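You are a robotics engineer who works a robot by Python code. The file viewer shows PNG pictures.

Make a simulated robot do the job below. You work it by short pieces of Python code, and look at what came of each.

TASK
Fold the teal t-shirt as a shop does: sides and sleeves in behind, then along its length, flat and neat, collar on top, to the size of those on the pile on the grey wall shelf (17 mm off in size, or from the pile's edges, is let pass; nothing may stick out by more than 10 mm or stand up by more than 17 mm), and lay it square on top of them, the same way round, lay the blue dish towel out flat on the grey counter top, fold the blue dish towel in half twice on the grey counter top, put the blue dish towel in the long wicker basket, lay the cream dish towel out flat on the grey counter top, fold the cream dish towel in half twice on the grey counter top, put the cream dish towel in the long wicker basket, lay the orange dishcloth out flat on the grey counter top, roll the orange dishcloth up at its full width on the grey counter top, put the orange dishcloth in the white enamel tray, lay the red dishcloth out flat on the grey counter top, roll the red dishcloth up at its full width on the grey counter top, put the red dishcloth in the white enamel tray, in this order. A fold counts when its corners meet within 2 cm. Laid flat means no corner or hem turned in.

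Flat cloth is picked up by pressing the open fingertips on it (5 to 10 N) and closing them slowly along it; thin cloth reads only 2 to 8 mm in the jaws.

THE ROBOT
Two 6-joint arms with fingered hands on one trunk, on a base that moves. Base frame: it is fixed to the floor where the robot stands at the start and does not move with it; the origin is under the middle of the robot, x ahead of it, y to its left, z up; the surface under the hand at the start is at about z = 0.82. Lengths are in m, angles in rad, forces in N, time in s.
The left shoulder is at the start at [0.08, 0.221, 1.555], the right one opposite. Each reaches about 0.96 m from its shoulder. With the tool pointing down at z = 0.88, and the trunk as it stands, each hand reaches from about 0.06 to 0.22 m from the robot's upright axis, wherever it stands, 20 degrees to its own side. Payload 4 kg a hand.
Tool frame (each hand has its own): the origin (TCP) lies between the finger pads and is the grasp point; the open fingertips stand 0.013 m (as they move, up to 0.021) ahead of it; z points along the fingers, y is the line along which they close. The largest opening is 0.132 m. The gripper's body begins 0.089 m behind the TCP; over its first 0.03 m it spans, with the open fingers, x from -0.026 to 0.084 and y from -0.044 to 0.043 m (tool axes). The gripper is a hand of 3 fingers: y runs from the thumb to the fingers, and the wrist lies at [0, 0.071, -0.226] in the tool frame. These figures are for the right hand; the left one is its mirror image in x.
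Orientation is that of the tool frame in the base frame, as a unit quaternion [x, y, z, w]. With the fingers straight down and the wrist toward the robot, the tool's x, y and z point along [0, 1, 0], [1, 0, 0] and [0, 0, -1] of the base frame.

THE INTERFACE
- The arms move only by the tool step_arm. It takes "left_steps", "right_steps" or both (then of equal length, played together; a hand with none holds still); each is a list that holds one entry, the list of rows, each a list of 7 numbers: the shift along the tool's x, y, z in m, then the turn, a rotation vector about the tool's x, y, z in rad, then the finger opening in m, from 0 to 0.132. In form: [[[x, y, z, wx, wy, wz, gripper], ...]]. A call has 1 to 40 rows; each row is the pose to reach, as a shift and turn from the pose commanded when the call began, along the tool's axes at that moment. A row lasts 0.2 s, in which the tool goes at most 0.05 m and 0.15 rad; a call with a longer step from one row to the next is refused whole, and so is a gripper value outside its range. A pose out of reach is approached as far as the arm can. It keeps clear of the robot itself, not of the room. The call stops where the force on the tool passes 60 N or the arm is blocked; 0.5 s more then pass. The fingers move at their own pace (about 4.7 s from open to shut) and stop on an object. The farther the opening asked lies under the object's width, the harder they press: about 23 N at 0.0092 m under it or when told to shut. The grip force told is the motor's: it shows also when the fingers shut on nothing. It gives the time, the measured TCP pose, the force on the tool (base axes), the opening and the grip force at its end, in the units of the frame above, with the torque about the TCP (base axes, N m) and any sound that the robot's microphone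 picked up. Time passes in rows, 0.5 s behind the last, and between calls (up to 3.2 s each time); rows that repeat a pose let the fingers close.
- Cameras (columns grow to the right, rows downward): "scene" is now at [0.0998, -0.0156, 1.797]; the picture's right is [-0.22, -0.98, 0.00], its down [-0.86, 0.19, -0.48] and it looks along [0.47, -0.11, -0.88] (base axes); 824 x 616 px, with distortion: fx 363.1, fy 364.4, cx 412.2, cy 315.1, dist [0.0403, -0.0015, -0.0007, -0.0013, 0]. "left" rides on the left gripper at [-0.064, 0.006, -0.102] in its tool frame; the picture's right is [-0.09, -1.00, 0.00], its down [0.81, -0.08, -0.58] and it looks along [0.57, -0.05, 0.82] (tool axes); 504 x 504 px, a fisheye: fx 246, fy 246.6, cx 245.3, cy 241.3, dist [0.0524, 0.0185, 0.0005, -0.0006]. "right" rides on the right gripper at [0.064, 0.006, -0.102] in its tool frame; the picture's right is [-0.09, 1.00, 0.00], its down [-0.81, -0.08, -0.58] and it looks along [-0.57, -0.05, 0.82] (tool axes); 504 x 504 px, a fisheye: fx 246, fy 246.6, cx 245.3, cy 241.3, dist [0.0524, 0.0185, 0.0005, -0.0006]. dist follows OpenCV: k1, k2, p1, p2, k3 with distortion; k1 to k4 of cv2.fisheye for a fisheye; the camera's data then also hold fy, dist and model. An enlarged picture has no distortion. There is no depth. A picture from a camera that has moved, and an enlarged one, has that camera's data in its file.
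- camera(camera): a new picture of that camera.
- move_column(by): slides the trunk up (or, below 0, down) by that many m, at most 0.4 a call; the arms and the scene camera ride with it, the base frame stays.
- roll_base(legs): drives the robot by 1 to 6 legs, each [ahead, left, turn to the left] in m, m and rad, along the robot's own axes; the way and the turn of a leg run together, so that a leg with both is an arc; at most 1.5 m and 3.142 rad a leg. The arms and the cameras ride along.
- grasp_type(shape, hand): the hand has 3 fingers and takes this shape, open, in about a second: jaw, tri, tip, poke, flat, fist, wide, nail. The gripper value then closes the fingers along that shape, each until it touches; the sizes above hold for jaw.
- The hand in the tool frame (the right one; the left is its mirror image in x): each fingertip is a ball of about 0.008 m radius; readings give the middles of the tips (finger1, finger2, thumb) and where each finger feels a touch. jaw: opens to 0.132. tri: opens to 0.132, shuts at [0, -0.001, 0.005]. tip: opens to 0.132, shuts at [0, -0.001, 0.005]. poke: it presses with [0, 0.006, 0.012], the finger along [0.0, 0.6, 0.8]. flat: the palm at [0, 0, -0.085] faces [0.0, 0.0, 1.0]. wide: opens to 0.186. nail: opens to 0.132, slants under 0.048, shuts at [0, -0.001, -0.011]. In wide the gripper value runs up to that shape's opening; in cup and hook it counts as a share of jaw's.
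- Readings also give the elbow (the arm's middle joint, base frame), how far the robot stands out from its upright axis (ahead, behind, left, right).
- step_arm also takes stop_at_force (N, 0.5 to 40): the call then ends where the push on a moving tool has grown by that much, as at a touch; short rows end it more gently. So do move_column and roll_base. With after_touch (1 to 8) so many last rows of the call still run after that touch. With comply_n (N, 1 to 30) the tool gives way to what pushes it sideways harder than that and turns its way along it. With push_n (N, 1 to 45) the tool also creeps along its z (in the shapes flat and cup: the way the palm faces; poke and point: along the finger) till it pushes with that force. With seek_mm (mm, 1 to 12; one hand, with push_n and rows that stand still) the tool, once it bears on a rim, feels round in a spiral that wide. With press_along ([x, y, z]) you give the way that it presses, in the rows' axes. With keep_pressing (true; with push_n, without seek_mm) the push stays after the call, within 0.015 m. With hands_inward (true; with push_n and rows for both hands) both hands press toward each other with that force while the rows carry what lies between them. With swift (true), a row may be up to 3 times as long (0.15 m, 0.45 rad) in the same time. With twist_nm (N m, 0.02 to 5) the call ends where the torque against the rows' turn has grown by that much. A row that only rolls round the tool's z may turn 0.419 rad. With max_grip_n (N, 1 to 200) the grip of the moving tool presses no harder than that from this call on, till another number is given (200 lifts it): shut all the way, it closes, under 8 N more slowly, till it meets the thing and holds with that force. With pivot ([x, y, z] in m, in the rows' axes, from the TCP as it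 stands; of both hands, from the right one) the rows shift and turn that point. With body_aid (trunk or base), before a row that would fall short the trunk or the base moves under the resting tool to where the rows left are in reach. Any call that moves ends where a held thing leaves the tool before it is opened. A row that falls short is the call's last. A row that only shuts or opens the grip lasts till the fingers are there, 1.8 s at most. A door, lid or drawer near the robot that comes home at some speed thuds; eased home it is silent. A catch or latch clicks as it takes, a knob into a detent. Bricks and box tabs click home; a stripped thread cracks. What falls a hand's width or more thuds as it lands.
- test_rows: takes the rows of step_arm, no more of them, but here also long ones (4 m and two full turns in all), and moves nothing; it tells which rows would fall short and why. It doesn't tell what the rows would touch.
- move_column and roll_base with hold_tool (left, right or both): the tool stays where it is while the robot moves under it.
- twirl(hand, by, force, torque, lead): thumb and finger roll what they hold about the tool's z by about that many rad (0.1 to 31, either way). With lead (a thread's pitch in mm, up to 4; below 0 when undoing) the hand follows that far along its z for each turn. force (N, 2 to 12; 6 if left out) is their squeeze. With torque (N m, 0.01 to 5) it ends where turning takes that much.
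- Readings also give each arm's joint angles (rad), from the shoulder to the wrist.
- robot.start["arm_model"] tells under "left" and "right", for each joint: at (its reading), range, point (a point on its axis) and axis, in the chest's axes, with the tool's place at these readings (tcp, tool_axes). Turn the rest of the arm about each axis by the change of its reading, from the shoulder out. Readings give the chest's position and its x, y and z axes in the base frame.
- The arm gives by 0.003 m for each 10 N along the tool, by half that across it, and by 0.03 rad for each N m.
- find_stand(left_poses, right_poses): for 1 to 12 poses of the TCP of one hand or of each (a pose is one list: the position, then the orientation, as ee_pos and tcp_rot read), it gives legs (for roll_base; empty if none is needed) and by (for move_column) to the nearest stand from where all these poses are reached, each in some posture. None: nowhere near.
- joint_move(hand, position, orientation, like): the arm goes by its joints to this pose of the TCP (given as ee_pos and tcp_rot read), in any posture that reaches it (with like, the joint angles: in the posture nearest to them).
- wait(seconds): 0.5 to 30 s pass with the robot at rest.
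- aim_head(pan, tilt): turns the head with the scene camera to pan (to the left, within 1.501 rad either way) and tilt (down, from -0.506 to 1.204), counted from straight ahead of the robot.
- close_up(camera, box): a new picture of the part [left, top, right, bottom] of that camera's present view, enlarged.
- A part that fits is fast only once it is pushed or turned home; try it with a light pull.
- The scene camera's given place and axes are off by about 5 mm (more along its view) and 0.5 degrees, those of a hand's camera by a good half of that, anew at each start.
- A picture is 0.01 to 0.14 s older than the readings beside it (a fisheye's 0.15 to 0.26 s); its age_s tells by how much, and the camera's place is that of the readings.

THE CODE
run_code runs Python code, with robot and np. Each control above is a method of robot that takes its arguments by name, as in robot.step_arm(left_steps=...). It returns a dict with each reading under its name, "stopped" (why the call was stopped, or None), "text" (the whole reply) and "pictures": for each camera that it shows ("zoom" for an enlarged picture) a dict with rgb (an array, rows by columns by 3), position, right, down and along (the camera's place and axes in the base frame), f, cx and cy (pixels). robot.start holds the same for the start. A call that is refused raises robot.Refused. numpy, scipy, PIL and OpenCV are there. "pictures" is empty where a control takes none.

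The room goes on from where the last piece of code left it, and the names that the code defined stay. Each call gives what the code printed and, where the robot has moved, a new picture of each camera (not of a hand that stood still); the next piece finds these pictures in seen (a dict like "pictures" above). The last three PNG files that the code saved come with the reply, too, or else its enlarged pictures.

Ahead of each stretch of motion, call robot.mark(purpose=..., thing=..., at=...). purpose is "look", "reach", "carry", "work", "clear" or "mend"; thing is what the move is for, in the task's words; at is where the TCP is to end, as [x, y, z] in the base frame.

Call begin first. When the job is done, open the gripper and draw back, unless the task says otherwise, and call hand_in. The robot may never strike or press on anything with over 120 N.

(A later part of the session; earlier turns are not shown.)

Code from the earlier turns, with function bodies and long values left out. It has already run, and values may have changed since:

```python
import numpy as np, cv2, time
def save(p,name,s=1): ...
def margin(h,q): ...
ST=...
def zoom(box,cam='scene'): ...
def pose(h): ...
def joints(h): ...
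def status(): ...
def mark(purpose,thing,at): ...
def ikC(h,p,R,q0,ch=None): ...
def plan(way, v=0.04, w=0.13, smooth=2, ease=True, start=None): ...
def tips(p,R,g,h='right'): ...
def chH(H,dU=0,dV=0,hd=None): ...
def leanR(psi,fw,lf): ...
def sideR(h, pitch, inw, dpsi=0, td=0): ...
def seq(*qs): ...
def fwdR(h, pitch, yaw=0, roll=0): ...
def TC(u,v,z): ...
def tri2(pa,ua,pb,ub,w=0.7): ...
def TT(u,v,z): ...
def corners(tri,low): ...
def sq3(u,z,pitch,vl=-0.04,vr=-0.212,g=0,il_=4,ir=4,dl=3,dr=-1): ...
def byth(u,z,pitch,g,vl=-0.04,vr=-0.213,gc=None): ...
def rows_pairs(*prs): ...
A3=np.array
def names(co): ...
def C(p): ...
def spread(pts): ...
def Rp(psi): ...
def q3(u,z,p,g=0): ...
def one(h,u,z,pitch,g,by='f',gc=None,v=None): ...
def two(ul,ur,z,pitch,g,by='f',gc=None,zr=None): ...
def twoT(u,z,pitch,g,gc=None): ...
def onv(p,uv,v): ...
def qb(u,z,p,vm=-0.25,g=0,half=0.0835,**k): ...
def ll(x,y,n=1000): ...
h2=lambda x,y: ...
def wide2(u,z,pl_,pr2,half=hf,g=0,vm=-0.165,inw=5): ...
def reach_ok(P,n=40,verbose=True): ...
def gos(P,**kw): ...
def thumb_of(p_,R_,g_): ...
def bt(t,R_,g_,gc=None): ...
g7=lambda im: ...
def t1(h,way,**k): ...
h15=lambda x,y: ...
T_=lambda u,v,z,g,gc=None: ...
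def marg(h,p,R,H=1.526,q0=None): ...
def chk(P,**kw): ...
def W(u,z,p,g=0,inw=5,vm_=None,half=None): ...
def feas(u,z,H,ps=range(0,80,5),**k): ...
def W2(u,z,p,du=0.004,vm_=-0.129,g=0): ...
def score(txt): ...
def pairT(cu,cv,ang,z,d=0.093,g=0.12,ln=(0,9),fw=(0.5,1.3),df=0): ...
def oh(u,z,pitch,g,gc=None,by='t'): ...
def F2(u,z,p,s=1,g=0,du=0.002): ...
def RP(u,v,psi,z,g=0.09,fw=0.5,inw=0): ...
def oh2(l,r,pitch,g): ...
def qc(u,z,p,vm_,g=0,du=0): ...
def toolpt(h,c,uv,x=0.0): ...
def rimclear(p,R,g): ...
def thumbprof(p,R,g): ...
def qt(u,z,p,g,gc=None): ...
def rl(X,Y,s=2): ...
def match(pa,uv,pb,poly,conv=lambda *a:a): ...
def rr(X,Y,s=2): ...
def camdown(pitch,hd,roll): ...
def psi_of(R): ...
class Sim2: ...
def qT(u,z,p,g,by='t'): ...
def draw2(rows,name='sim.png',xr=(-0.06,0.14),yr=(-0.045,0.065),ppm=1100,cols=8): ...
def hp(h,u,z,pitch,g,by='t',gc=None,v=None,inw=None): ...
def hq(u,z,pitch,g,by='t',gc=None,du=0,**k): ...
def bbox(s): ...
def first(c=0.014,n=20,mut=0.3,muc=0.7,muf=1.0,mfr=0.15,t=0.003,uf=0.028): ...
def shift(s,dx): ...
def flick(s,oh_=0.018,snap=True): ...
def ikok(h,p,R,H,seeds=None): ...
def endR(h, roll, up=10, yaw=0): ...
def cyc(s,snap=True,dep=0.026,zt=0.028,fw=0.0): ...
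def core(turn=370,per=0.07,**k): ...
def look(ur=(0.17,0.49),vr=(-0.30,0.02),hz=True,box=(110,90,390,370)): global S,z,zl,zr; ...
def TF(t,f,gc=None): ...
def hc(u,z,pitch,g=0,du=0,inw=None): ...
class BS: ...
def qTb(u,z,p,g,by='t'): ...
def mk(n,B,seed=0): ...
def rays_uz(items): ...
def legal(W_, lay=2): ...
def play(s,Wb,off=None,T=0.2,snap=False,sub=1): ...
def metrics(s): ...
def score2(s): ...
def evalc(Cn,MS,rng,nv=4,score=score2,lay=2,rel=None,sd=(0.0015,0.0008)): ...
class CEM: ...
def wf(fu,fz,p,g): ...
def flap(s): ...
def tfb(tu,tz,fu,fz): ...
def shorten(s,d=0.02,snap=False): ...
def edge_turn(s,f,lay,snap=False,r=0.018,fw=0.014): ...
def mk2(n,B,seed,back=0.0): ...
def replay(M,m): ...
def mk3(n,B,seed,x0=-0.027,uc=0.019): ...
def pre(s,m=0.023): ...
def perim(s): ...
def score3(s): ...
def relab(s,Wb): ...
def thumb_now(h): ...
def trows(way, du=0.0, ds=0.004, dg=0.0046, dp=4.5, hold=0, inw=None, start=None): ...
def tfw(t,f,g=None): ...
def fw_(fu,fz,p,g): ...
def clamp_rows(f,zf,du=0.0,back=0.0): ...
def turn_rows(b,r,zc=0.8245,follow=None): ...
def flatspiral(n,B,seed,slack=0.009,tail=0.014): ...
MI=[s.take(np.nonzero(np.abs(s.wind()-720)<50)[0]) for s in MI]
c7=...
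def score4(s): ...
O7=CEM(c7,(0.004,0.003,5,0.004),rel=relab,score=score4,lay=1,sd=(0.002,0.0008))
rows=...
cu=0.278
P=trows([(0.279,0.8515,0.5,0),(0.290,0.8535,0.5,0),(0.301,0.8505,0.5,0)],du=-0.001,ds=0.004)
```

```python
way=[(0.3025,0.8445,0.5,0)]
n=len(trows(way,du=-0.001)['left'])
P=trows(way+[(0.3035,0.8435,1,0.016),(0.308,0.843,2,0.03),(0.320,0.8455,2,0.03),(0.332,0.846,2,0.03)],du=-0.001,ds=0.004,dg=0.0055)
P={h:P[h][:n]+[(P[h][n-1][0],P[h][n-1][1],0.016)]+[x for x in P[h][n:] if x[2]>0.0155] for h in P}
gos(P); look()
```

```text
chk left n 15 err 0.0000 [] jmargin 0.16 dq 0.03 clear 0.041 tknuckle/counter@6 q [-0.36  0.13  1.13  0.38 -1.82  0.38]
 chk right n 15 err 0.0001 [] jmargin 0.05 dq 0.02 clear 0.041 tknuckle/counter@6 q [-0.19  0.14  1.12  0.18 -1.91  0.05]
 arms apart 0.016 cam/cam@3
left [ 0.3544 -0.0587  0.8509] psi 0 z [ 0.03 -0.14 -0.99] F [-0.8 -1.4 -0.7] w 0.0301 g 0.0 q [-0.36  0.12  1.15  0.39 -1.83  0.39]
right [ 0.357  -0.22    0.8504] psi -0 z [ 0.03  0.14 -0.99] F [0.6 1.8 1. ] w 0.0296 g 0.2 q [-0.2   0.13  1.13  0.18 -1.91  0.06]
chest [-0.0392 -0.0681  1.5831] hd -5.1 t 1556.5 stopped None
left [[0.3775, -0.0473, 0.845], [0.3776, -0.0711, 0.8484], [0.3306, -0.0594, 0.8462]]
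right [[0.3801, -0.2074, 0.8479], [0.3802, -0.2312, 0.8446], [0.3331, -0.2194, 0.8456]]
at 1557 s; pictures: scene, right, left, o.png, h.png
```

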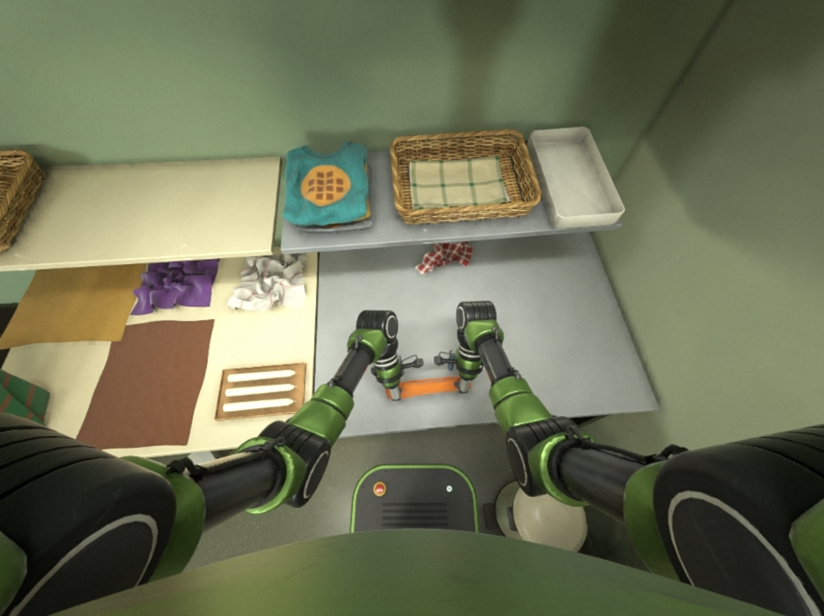

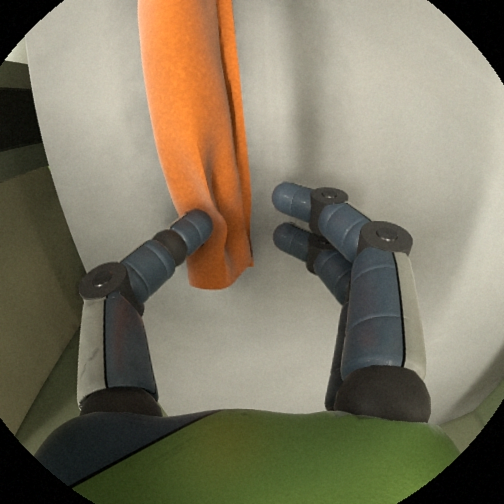

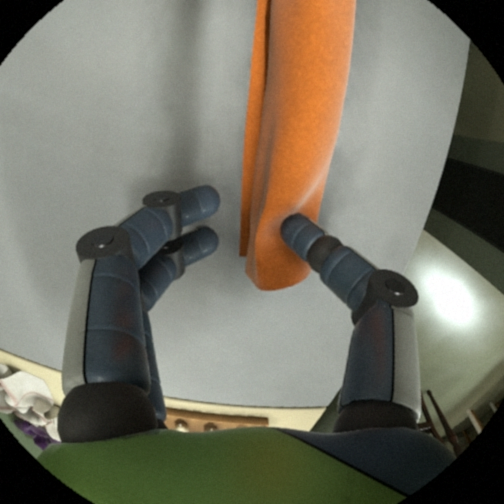

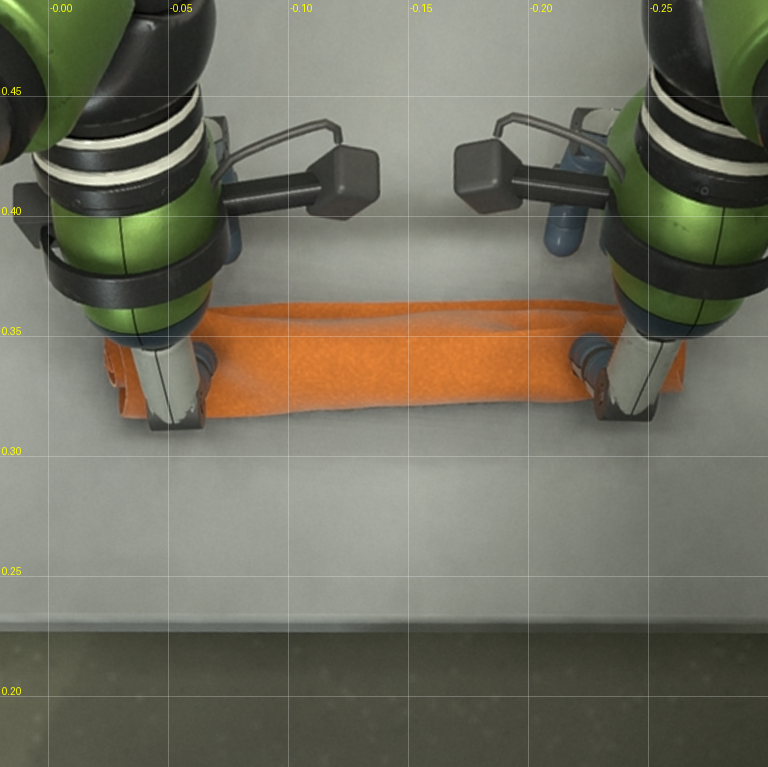

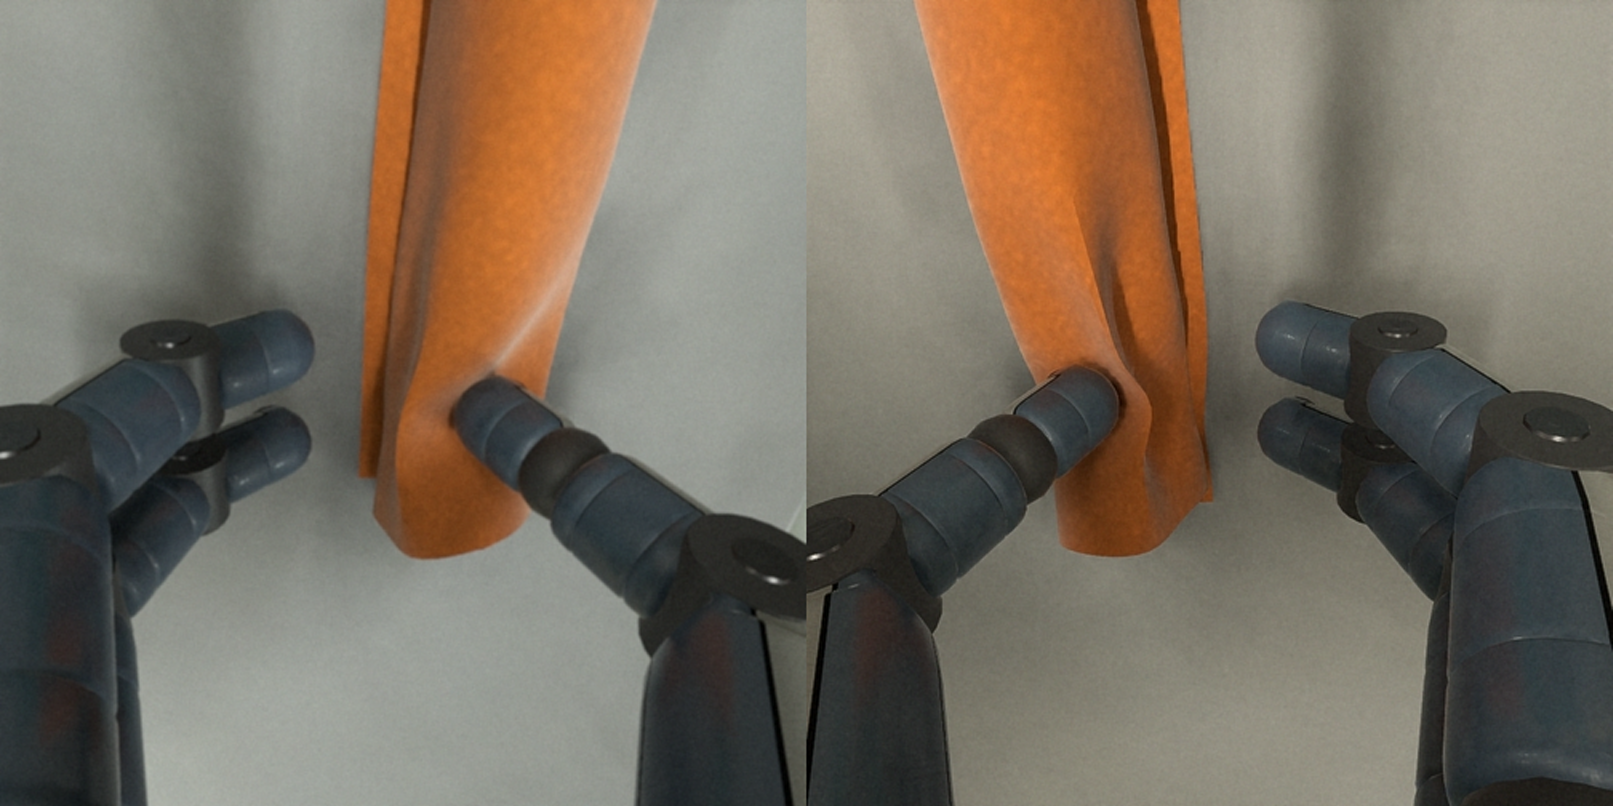

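```python
pl,Rl_=pose('left'); pr,Rr_=pose('right')
way={'left':[(pl+A3([0,0.004,0.02]),Rl_,0.03),((0.345,0.02,0.90),sideR('left',8,25),0.036),((0.335,0.085,0.90),sideR('left',12,42),0.04)],
     'right':[(pr+A3([0,0,0.02]),Rr_,0.03),((0.35,-0.21,0.895),sideR('right',6,22),0.046),((0.342,-0.195,0.90),sideR('right',8,36),0.06)]}
P=plan(way,v=0.016,w=0.08)
print(chk(P))
mark('clear','orange dishcloth',(0.342,-0.195,0.90))
gos(P); look(box=(60,60,420,420))
```

```text
chk left n 13 err 0.0013 [] jmargin 0.00 dq 0.13 clear 0.049 tknuckle/counter@0 q [ 0.37 -0.09  1.39  0.4  -2.01 -0.59]
 chk right n 13 err 0.0000 [] jmargin 0.01 dq 0.05 clear 0.048 tknuckle/counter@0 q [ 0.    0.03  1.3   0.45 -1.99 -0.32]
 arms apart 0.017 cam/cam@0

 chk left n 13 err 0.0013 [] jmargin 0.00 dq 0.13 clear 0.049 tknuckle/counter@0 q [ 0.37 -0.09  1.39  0.4  -2.01 -0.59]
 chk right n 13 err 0.0000 [] jmargin 0.01 dq 0.05 clear 0.048 tknuckle/counter@0 q [ 0.    0.03  1.3   0.45 -1.99 -0.32]
 arms apart 0.017 cam/cam@0
left [0.3355 0.0843 0.8994] psi -0 z [ 0.16 -0.67 -0.73] F [-0.2 -2.1 -0.6] w 0.0381 g 0.0 q [ 0.37 -0.09  1.39  0.39 -2.01 -0.59]
right [ 0.3416 -0.1951  0.9007] psi 0 z [ 0.11  0.59 -0.8 ] F [2.3 1.2 1.9] w 0.0592 g 0.1 q [ 0.    0.02  1.31  0.45 -1.99 -0.32]
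chest [-0.0399 -0.0676  1.5831] hd -5.1 t 1559.8 stopped None
left [[0.3654, 0.0898, 0.8939], [0.3619, 0.072, 0.9095], [0.3078, 0.0817, 0.8903]]
right [[0.3787, -0.1822, 0.909], [0.3808, -0.2017, 0.895], [0.3034, -0.193, 0.8921]]
at 1560 s; pictures: scene, right, left, o.png, h.png
```

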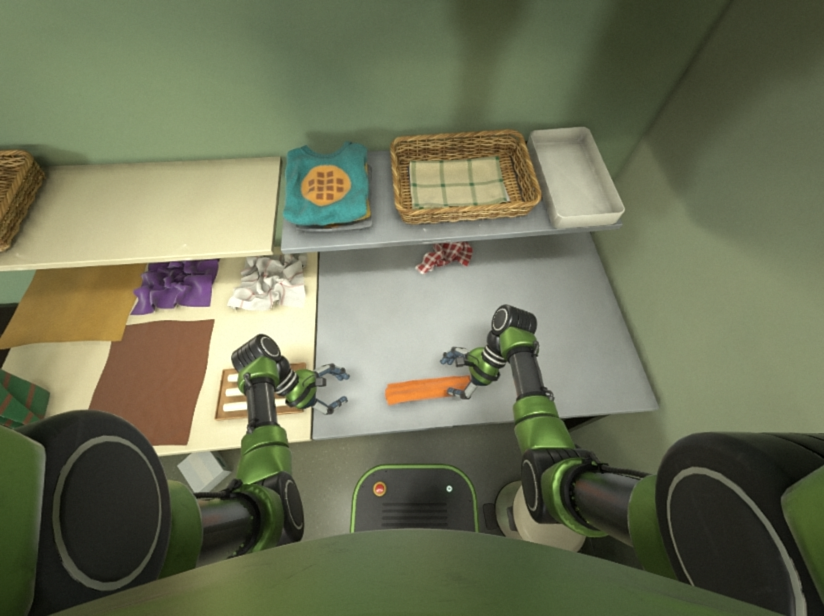

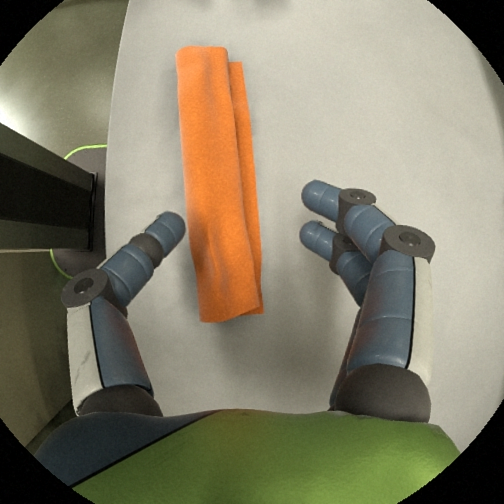

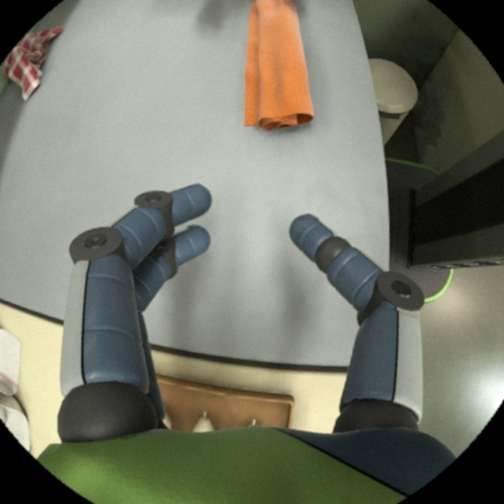

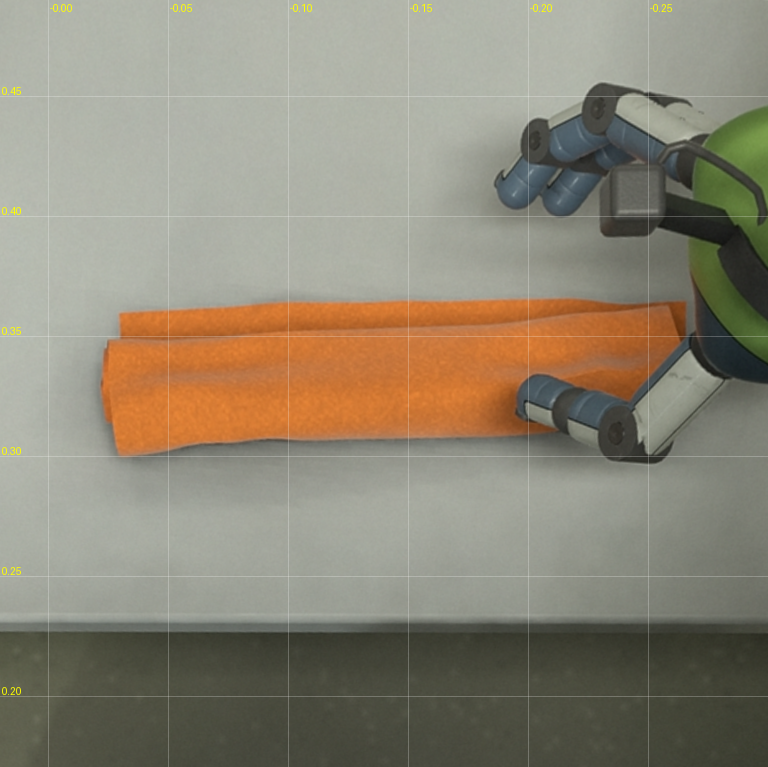

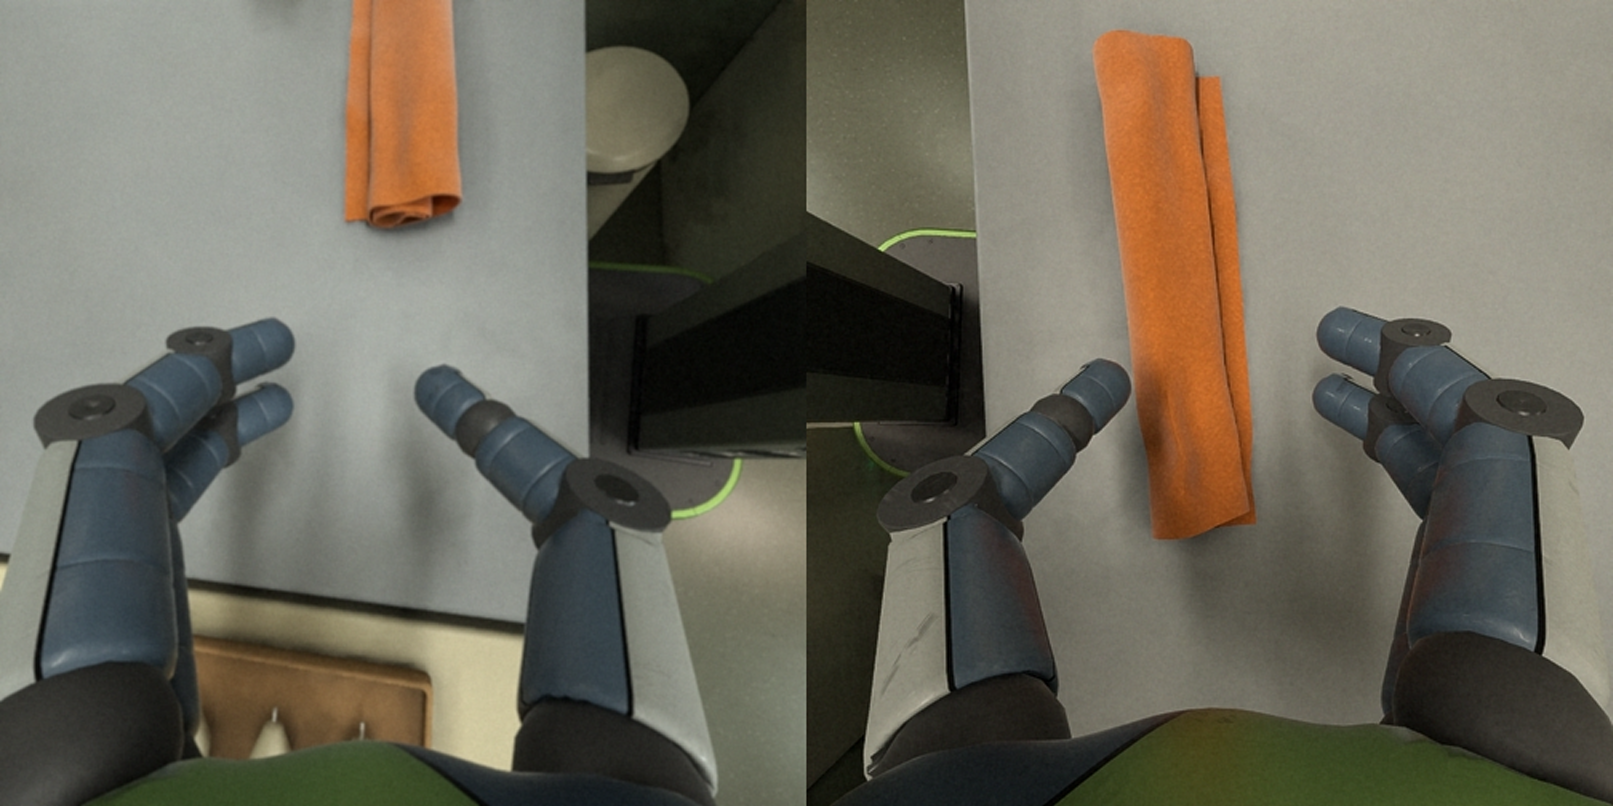

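```python
ze=zoom([236,70,322,156],'left'); save(ze['rgb'],'e.png',2)
```

```text
at 1560 s; pictures: e.png
```

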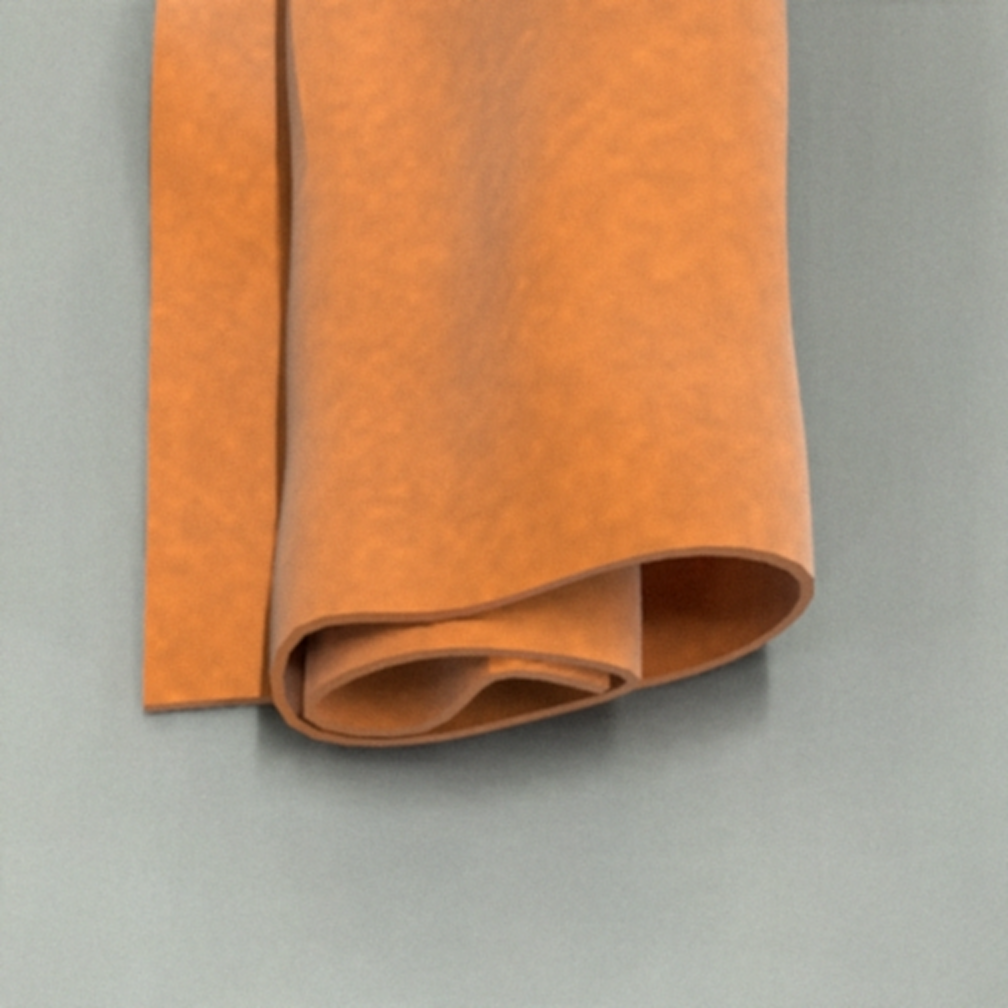

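```python
VL,VR=-0.064,-0.206
for iw in (10,14,18):
  for p in (-1,-3,-5,-7):
    Q=hq(0.355,0.831,p,0.018,'f',inw=iw); out=[]
    for h in Q:
        r=ikC(h,A3(Q[h][0]),Q[h][1],np.array(joints(h),float),chH(1.583)); out.append((round(r[1],4),round(margin(h,r[0]),2)))
    print(iw,p,out,np.round([t[2] for t in tips(*Q['right'])],4))
```

```text
10 -1 [(np.float64(0.0), np.float64(0.21)), (np.float64(0.0), np.float64(0.11))] [0.8331 0.8289 0.8326]
10 -3 [(np.float64(0.0), np.float64(0.19)), (np.float64(0.0001), np.float64(0.1))] [0.8331 0.8289 0.8338]
10 -5 [(np.float64(0.0), np.float64(0.17)), (np.float64(0.0001), np.float64(0.08))] [0.8331 0.8289 0.835 ]
10 -7 [(np.float64(0.0), np.float64(0.15)), (np.float64(0.0), np.float64(0.07))] [0.8331 0.8289 0.8362]
14 -1 [(np.float64(0.0), np.float64(0.22)), (np.float64(0.0), np.float64(0.12))] [0.8339 0.8281 0.8326]
14 -3 [(np.float64(0.0), np.float64(0.19)), (np.float64(0.0), np.float64(0.1))] [0.8339 0.8281 0.8338]
14 -5 [(np.float64(0.0), np.float64(0.18)), (np.float64(0.0001), np.float64(0.08))] [0.8339 0.8281 0.835 ]
14 -7 [(np.float64(0.0), np.float64(0.16)), (np.float64(0.0001), np.float64(0.07))] [0.8339 0.8281 0.8362]
18 -1 [(np.float64(0.0), np.float64(0.22)), (np.float64(0.0), np.float64(0.12))] [0.8347 0.8273 0.8326]
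18 -3 [(np.float64(0.0001), np.float64(0.2)), (np.float64(0.0), np.float64(0.1))] [0.8347 0.8273 0.8338]
18 -5 [(np.float64(0.0001), np.float64(0.18)), (np.float64(0.0), np.float64(0.09))] [0.8347 0.8273 0.835 ]
18 -7 [(np.float64(0.0), np.float64(0.17)), (np.float64(0.0001), np.float64(0.08))] [0.8347 0.8273 0.8362]
at 1560 s; pictures: none, as the robot has not moved
```

```python
kw=dict(inw=12,du=-0.002)
a1=hq(0.366,0.865,0,0.03,'f',inw=16,du=-0.002); a2=hq(0.363,0.842,-6,0.022,'f',**kw); a3=hq(0.3555,0.8305,-7,0.017,'f',**kw)
a0={'left':((0.343,0.0,0.895),sideR('left',8,28),0.034),'right':((0.342,-0.20,0.89),sideR('right',6,26),0.044)}
P=plan(seq(a0,a1,a2,a3),v=0.014,w=0.08,smooth=1)
print([round(float(x[2]),3) for x in P['right']])
mark('mend','orange dishcloth',tuple(P['right'][-1][0]))
gos(P); look()
for h in ('left','right'): print(ST[h+'_touch'])
```

```text
[0.059, 0.056, 0.054, 0.051, 0.049, 0.046, 0.044, 0.041, 0.038, 0.035, 0.032, 0.029, 0.025, 0.02, 0.017]
 chk left n 15 err 0.0000 [] jmargin 0.01 dq 0.13 clear 0.023 fknuckle/counter@14 q [-0.31  0.21  0.92  0.47 -1.85  0.3 ]
 chk right n 15 err 0.0000 [] jmargin 0.02 dq 0.13 clear 0.023 fknuckle/counter@14 q [-0.18  0.26  0.86  0.25 -1.93  0.02]
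 arms apart 0.015 cam/cam@14
left [ 0.3373 -0.0625  0.8377] psi 0 z [-0.12 -0.2  -0.97] F [-0.5 -2.1  0. ] w 0.0157 g 5.1 q [-0.32  0.2   0.95  0.47 -1.86  0.31]
right [ 0.3426 -0.2074  0.8371] psi -0 z [-0.12  0.2  -0.97] F [1.9 1.4 3.3] w 0.0162 g 3.0 q [-0.19  0.25  0.88  0.25 -1.94  0.03]
chest [-0.0388 -0.0681  1.5831] hd -5.1 t 1563.5 stopped None
left [[0.3527, -0.0518, 0.8283], [0.3533, -0.0753, 0.8332], [0.3194, -0.0634, 0.836]]
right [[0.3587, -0.1947, 0.8327], [0.3581, -0.2182, 0.8278], [0.3248, -0.2066, 0.8354]]
[None, [0.016, 0.0307, 0.0142], None]
[None, [-0.0156, 0.0306, 0.0135], None]
at 1564 s; pictures: scene, right, left, o.png, h.png
```

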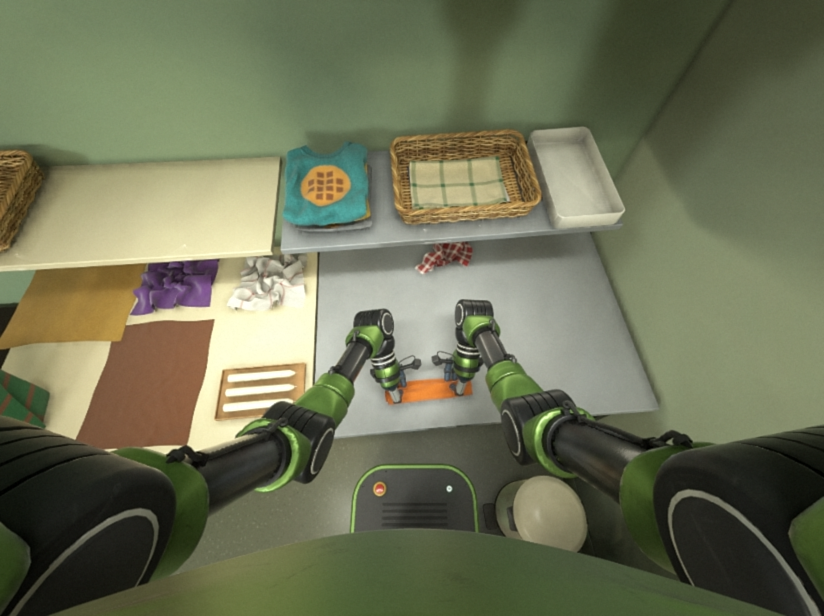

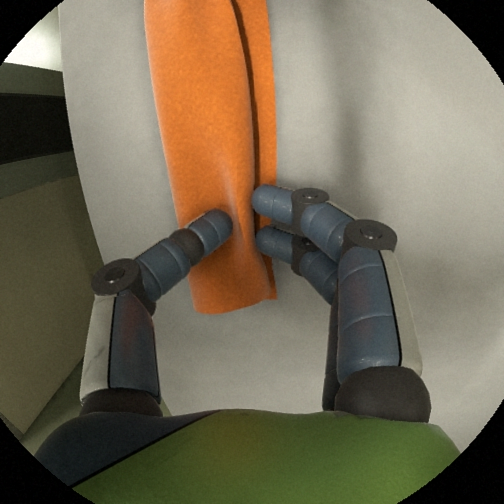

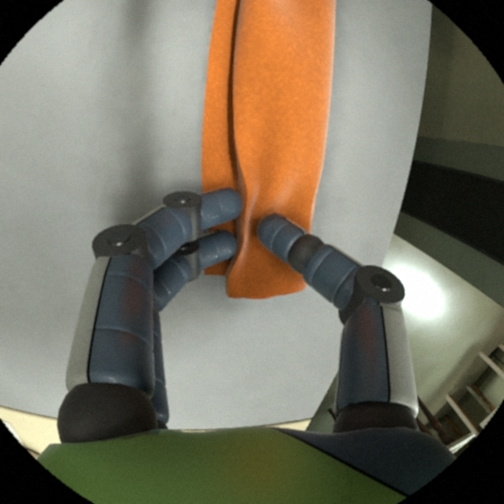

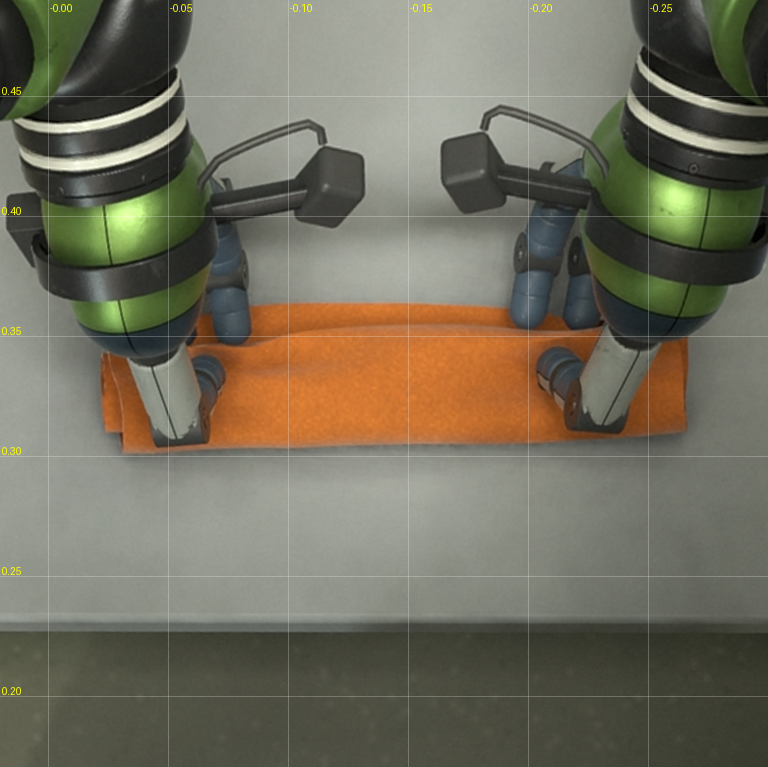

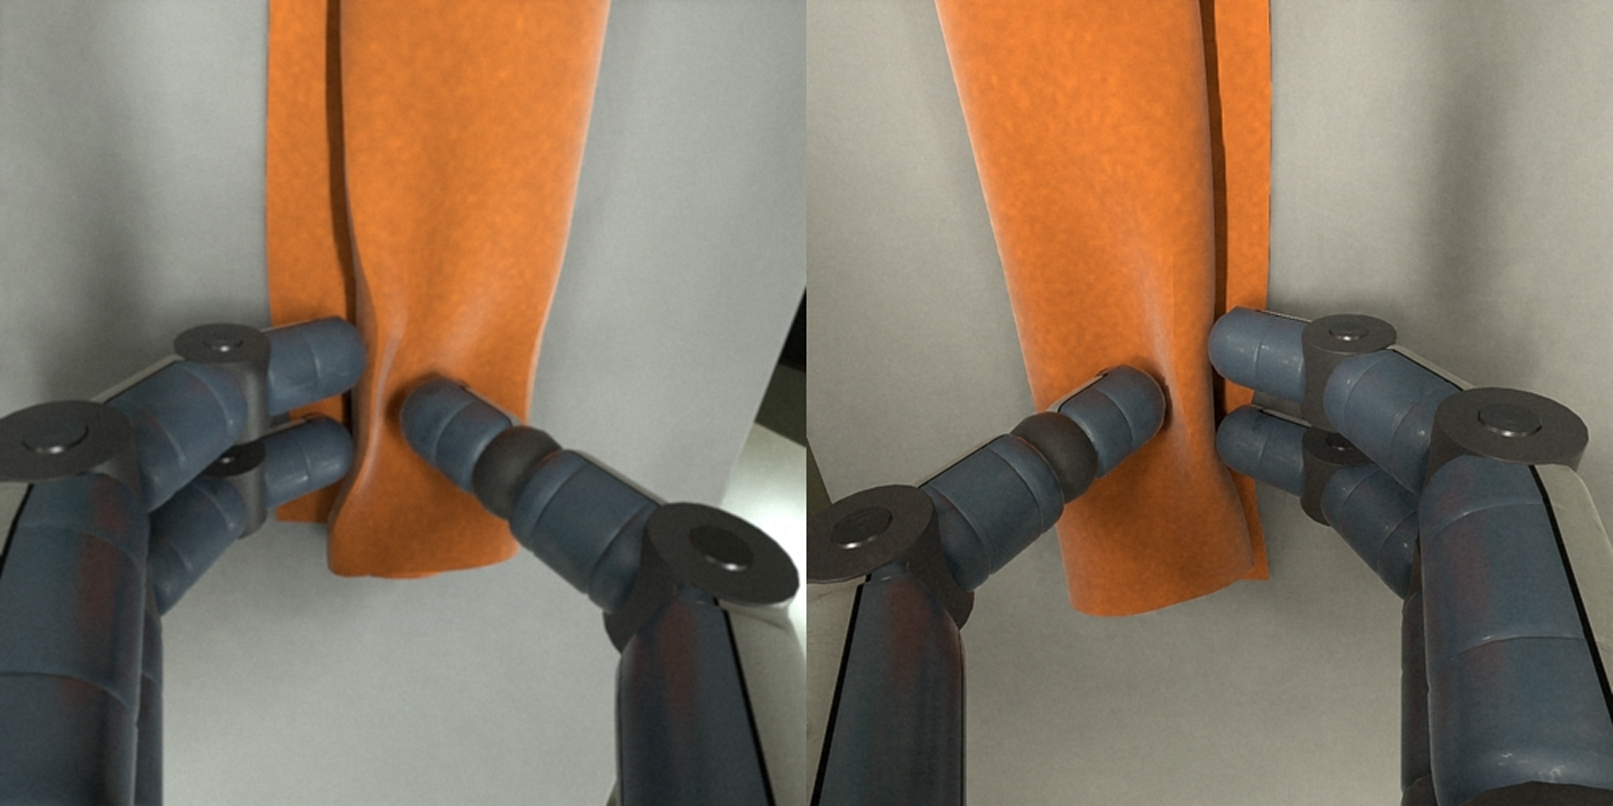

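```python
def tfd(t,f): 
    d=A3(f)-A3(t); return (t[0],t[1],np.degrees(np.arctan2(d[1],d[0])),np.hypot(*d)-0.017)
P=trows([tfd((0.322,0.8342),(0.3555,0.8297)),tfd((0.322,0.8338),(0.386,0.8295))],du=-0.0025,inw=12,dg=0.0045,hold=1)
print([round(float(x[2]),3) for x in P['right']])
gos(P); look()
```

```text
[0.017, 0.021, 0.025, 0.03, 0.034, 0.038, 0.043, 0.047, 0.047]
 chk left n 9 err 0.0000 [] jmargin 0.16 dq 0.05 clear 0.021 fknuckle/counter@0 q [-0.31  0.21  0.94  0.44 -1.81  0.29]
 chk right n 9 err 0.0000 [] jmargin 0.08 dq 0.05 clear 0.021 fknuckle/counter@0 q [-0.18  0.26  0.87  0.24 -1.89  0.01]
 arms apart 0.015 cam/cam@7
left [ 0.3537 -0.0633  0.8391] psi 0 z [-0.06 -0.21 -0.98] F [-2.9 -0.7 11.9] w 0.0485 g 0.0 q [-0.31  0.2   0.98  0.44 -1.82  0.3 ]
right [ 0.3584 -0.2066  0.838 ] psi -0 z [-0.05  0.21 -0.98] F [2.5 1.  8.1] w 0.0419 g 2.2 q [-0.18  0.24  0.91  0.24 -1.89  0.01]
chest [-0.0407 -0.0679  1.5832] hd -5.1 t 1566.0 stopped None
left [[0.3847, -0.0525, 0.8299], [0.3851, -0.076, 0.8349], [0.3209, -0.0641, 0.8371]]
right [[0.3898, -0.1939, 0.8339], [0.3895, -0.2173, 0.8289], [0.3256, -0.2057, 0.8359]]
at 1566 s; pictures: scene, right, left, o.png, h.png
```

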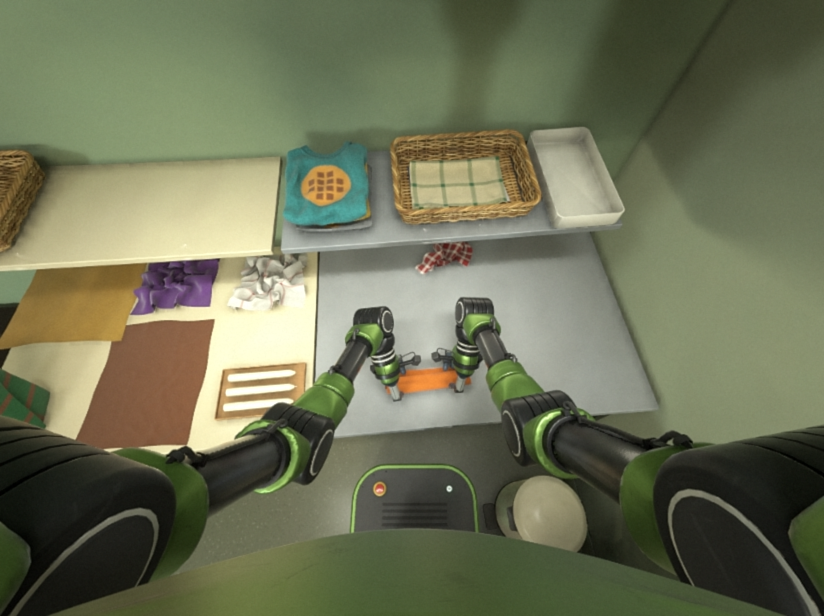

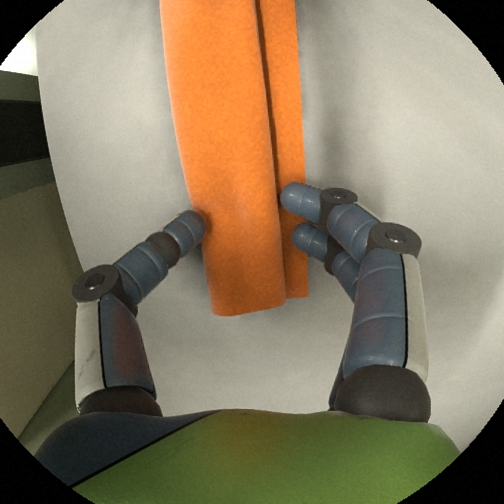

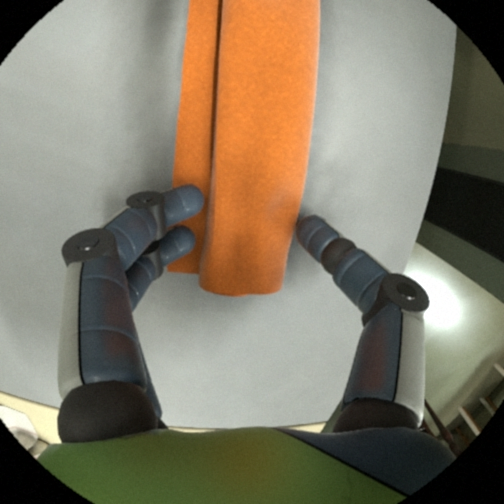

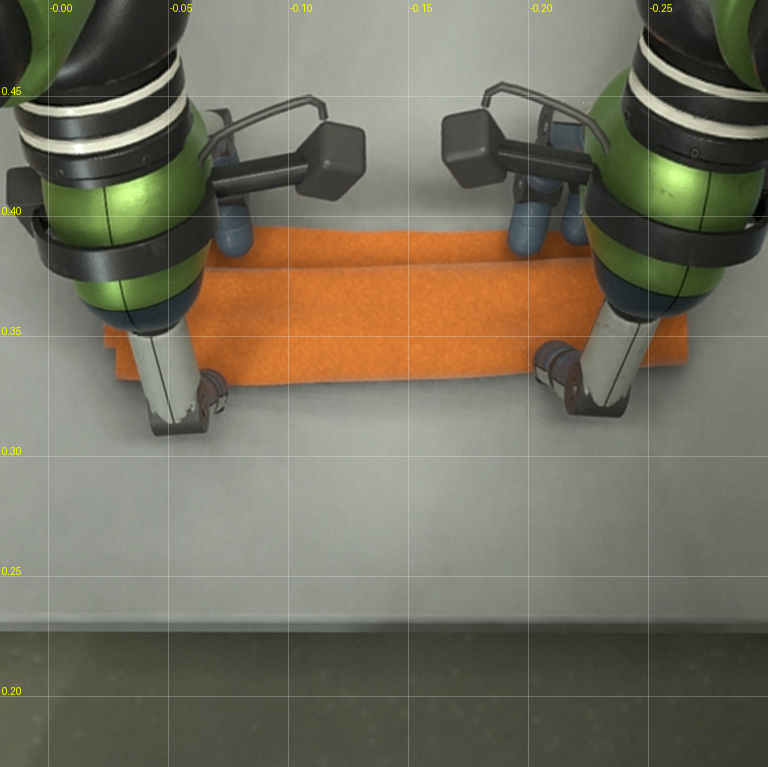

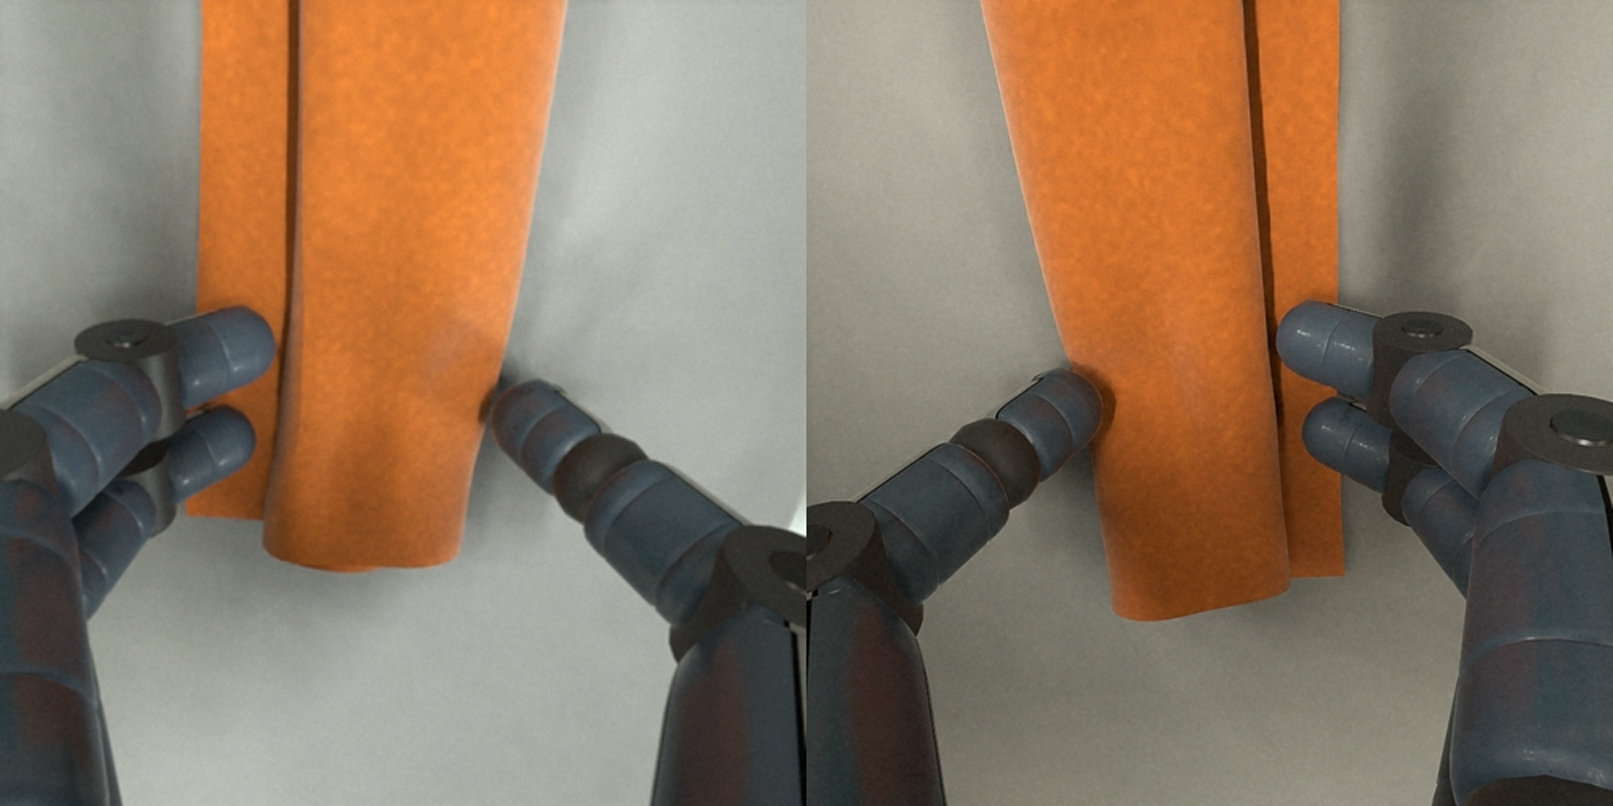

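```python
import inspect
print(status())
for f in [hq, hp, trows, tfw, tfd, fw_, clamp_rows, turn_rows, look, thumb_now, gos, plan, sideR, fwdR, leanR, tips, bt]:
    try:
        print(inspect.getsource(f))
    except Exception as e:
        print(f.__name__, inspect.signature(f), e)
```

```text
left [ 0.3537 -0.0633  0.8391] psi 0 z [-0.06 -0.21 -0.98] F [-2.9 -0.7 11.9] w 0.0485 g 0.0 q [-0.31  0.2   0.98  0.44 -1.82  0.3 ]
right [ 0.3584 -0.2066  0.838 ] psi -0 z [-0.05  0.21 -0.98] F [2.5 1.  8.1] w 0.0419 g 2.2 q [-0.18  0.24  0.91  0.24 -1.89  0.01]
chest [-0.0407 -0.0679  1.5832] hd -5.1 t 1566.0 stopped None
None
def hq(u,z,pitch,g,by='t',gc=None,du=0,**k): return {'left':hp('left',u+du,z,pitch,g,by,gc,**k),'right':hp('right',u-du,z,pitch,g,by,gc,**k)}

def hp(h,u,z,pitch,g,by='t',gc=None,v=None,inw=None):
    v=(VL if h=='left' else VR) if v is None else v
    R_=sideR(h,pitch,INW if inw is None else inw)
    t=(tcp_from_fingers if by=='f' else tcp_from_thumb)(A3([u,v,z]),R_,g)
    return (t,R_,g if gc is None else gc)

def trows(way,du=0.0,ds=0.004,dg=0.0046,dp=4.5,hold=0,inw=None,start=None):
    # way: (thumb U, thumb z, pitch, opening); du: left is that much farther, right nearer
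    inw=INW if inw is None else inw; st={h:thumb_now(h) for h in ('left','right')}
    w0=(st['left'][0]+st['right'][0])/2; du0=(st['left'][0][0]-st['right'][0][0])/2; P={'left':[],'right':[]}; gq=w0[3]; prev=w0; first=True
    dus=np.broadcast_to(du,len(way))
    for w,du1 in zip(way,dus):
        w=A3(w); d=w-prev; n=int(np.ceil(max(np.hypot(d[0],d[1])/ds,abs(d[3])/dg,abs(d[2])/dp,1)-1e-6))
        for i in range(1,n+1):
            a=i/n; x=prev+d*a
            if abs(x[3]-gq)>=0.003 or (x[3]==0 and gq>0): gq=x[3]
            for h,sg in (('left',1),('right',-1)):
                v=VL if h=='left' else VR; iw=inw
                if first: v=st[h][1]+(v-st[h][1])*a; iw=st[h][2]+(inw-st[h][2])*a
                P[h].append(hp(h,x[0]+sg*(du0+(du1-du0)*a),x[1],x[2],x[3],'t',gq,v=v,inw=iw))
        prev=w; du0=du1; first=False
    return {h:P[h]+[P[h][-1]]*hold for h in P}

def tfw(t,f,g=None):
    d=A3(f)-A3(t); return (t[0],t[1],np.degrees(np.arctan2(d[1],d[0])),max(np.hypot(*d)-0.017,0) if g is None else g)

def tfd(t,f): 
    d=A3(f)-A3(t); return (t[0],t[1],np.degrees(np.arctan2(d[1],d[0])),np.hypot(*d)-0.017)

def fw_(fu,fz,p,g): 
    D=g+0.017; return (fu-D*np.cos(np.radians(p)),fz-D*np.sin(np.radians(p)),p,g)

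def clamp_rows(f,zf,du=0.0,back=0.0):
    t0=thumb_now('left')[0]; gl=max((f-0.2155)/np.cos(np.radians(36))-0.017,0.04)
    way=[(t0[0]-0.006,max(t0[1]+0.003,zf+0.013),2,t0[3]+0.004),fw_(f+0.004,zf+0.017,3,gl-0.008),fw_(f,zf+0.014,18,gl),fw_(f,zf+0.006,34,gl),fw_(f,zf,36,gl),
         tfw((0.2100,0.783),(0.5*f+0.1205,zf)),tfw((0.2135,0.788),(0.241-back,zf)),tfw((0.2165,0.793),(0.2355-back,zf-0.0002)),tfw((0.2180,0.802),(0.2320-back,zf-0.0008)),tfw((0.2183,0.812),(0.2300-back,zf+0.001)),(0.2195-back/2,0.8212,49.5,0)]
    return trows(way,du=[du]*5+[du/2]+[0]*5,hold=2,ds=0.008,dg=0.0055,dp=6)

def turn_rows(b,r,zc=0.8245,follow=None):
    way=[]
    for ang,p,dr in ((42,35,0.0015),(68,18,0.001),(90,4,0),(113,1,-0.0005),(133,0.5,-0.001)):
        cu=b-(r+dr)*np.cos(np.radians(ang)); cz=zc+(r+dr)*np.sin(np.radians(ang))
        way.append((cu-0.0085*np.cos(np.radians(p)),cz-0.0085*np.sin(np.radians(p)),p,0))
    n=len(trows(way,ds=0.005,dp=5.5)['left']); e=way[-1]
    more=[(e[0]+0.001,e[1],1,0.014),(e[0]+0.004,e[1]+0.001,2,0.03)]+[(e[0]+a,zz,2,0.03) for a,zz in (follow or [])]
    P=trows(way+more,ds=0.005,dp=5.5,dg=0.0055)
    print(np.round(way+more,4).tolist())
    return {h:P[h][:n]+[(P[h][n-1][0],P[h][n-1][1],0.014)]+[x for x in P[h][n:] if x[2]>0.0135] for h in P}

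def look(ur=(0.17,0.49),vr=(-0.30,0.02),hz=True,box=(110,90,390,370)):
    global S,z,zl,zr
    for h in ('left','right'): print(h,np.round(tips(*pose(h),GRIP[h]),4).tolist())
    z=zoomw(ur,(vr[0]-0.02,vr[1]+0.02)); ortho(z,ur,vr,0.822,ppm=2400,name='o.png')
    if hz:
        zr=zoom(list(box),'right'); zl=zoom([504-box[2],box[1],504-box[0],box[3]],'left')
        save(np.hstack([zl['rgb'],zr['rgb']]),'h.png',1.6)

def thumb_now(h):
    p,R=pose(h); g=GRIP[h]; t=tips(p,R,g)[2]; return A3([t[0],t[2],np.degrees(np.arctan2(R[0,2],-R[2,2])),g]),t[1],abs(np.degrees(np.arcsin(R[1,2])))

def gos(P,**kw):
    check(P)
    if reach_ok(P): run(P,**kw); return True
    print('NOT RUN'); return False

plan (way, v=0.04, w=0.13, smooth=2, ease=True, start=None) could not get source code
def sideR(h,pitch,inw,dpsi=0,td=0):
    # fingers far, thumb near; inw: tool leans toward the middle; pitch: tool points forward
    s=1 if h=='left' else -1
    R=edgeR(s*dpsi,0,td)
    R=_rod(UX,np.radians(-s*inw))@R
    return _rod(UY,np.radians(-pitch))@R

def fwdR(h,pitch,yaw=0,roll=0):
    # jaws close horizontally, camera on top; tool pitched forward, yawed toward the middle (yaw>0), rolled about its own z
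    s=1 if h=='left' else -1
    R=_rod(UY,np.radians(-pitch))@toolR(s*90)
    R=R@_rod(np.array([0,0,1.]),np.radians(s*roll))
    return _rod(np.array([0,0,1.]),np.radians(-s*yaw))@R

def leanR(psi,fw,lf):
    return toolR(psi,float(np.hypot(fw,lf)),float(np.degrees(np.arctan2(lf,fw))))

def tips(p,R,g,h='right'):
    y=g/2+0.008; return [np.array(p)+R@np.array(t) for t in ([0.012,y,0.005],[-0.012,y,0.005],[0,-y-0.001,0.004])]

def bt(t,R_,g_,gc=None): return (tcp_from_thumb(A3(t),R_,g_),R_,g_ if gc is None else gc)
at 1566 s; pictures: none, as the robot has not moved
```

```python
look(ur=(0.22,0.46))
```

```text
left [[0.3847, -0.0525, 0.8299], [0.3851, -0.076, 0.8349], [0.3209, -0.0641, 0.8371]]
right [[0.3898, -0.1939, 0.8339], [0.3895, -0.2173, 0.8289], [0.3256, -0.2057, 0.8359]]
at 1566 s; pictures: o.png, h.png
```

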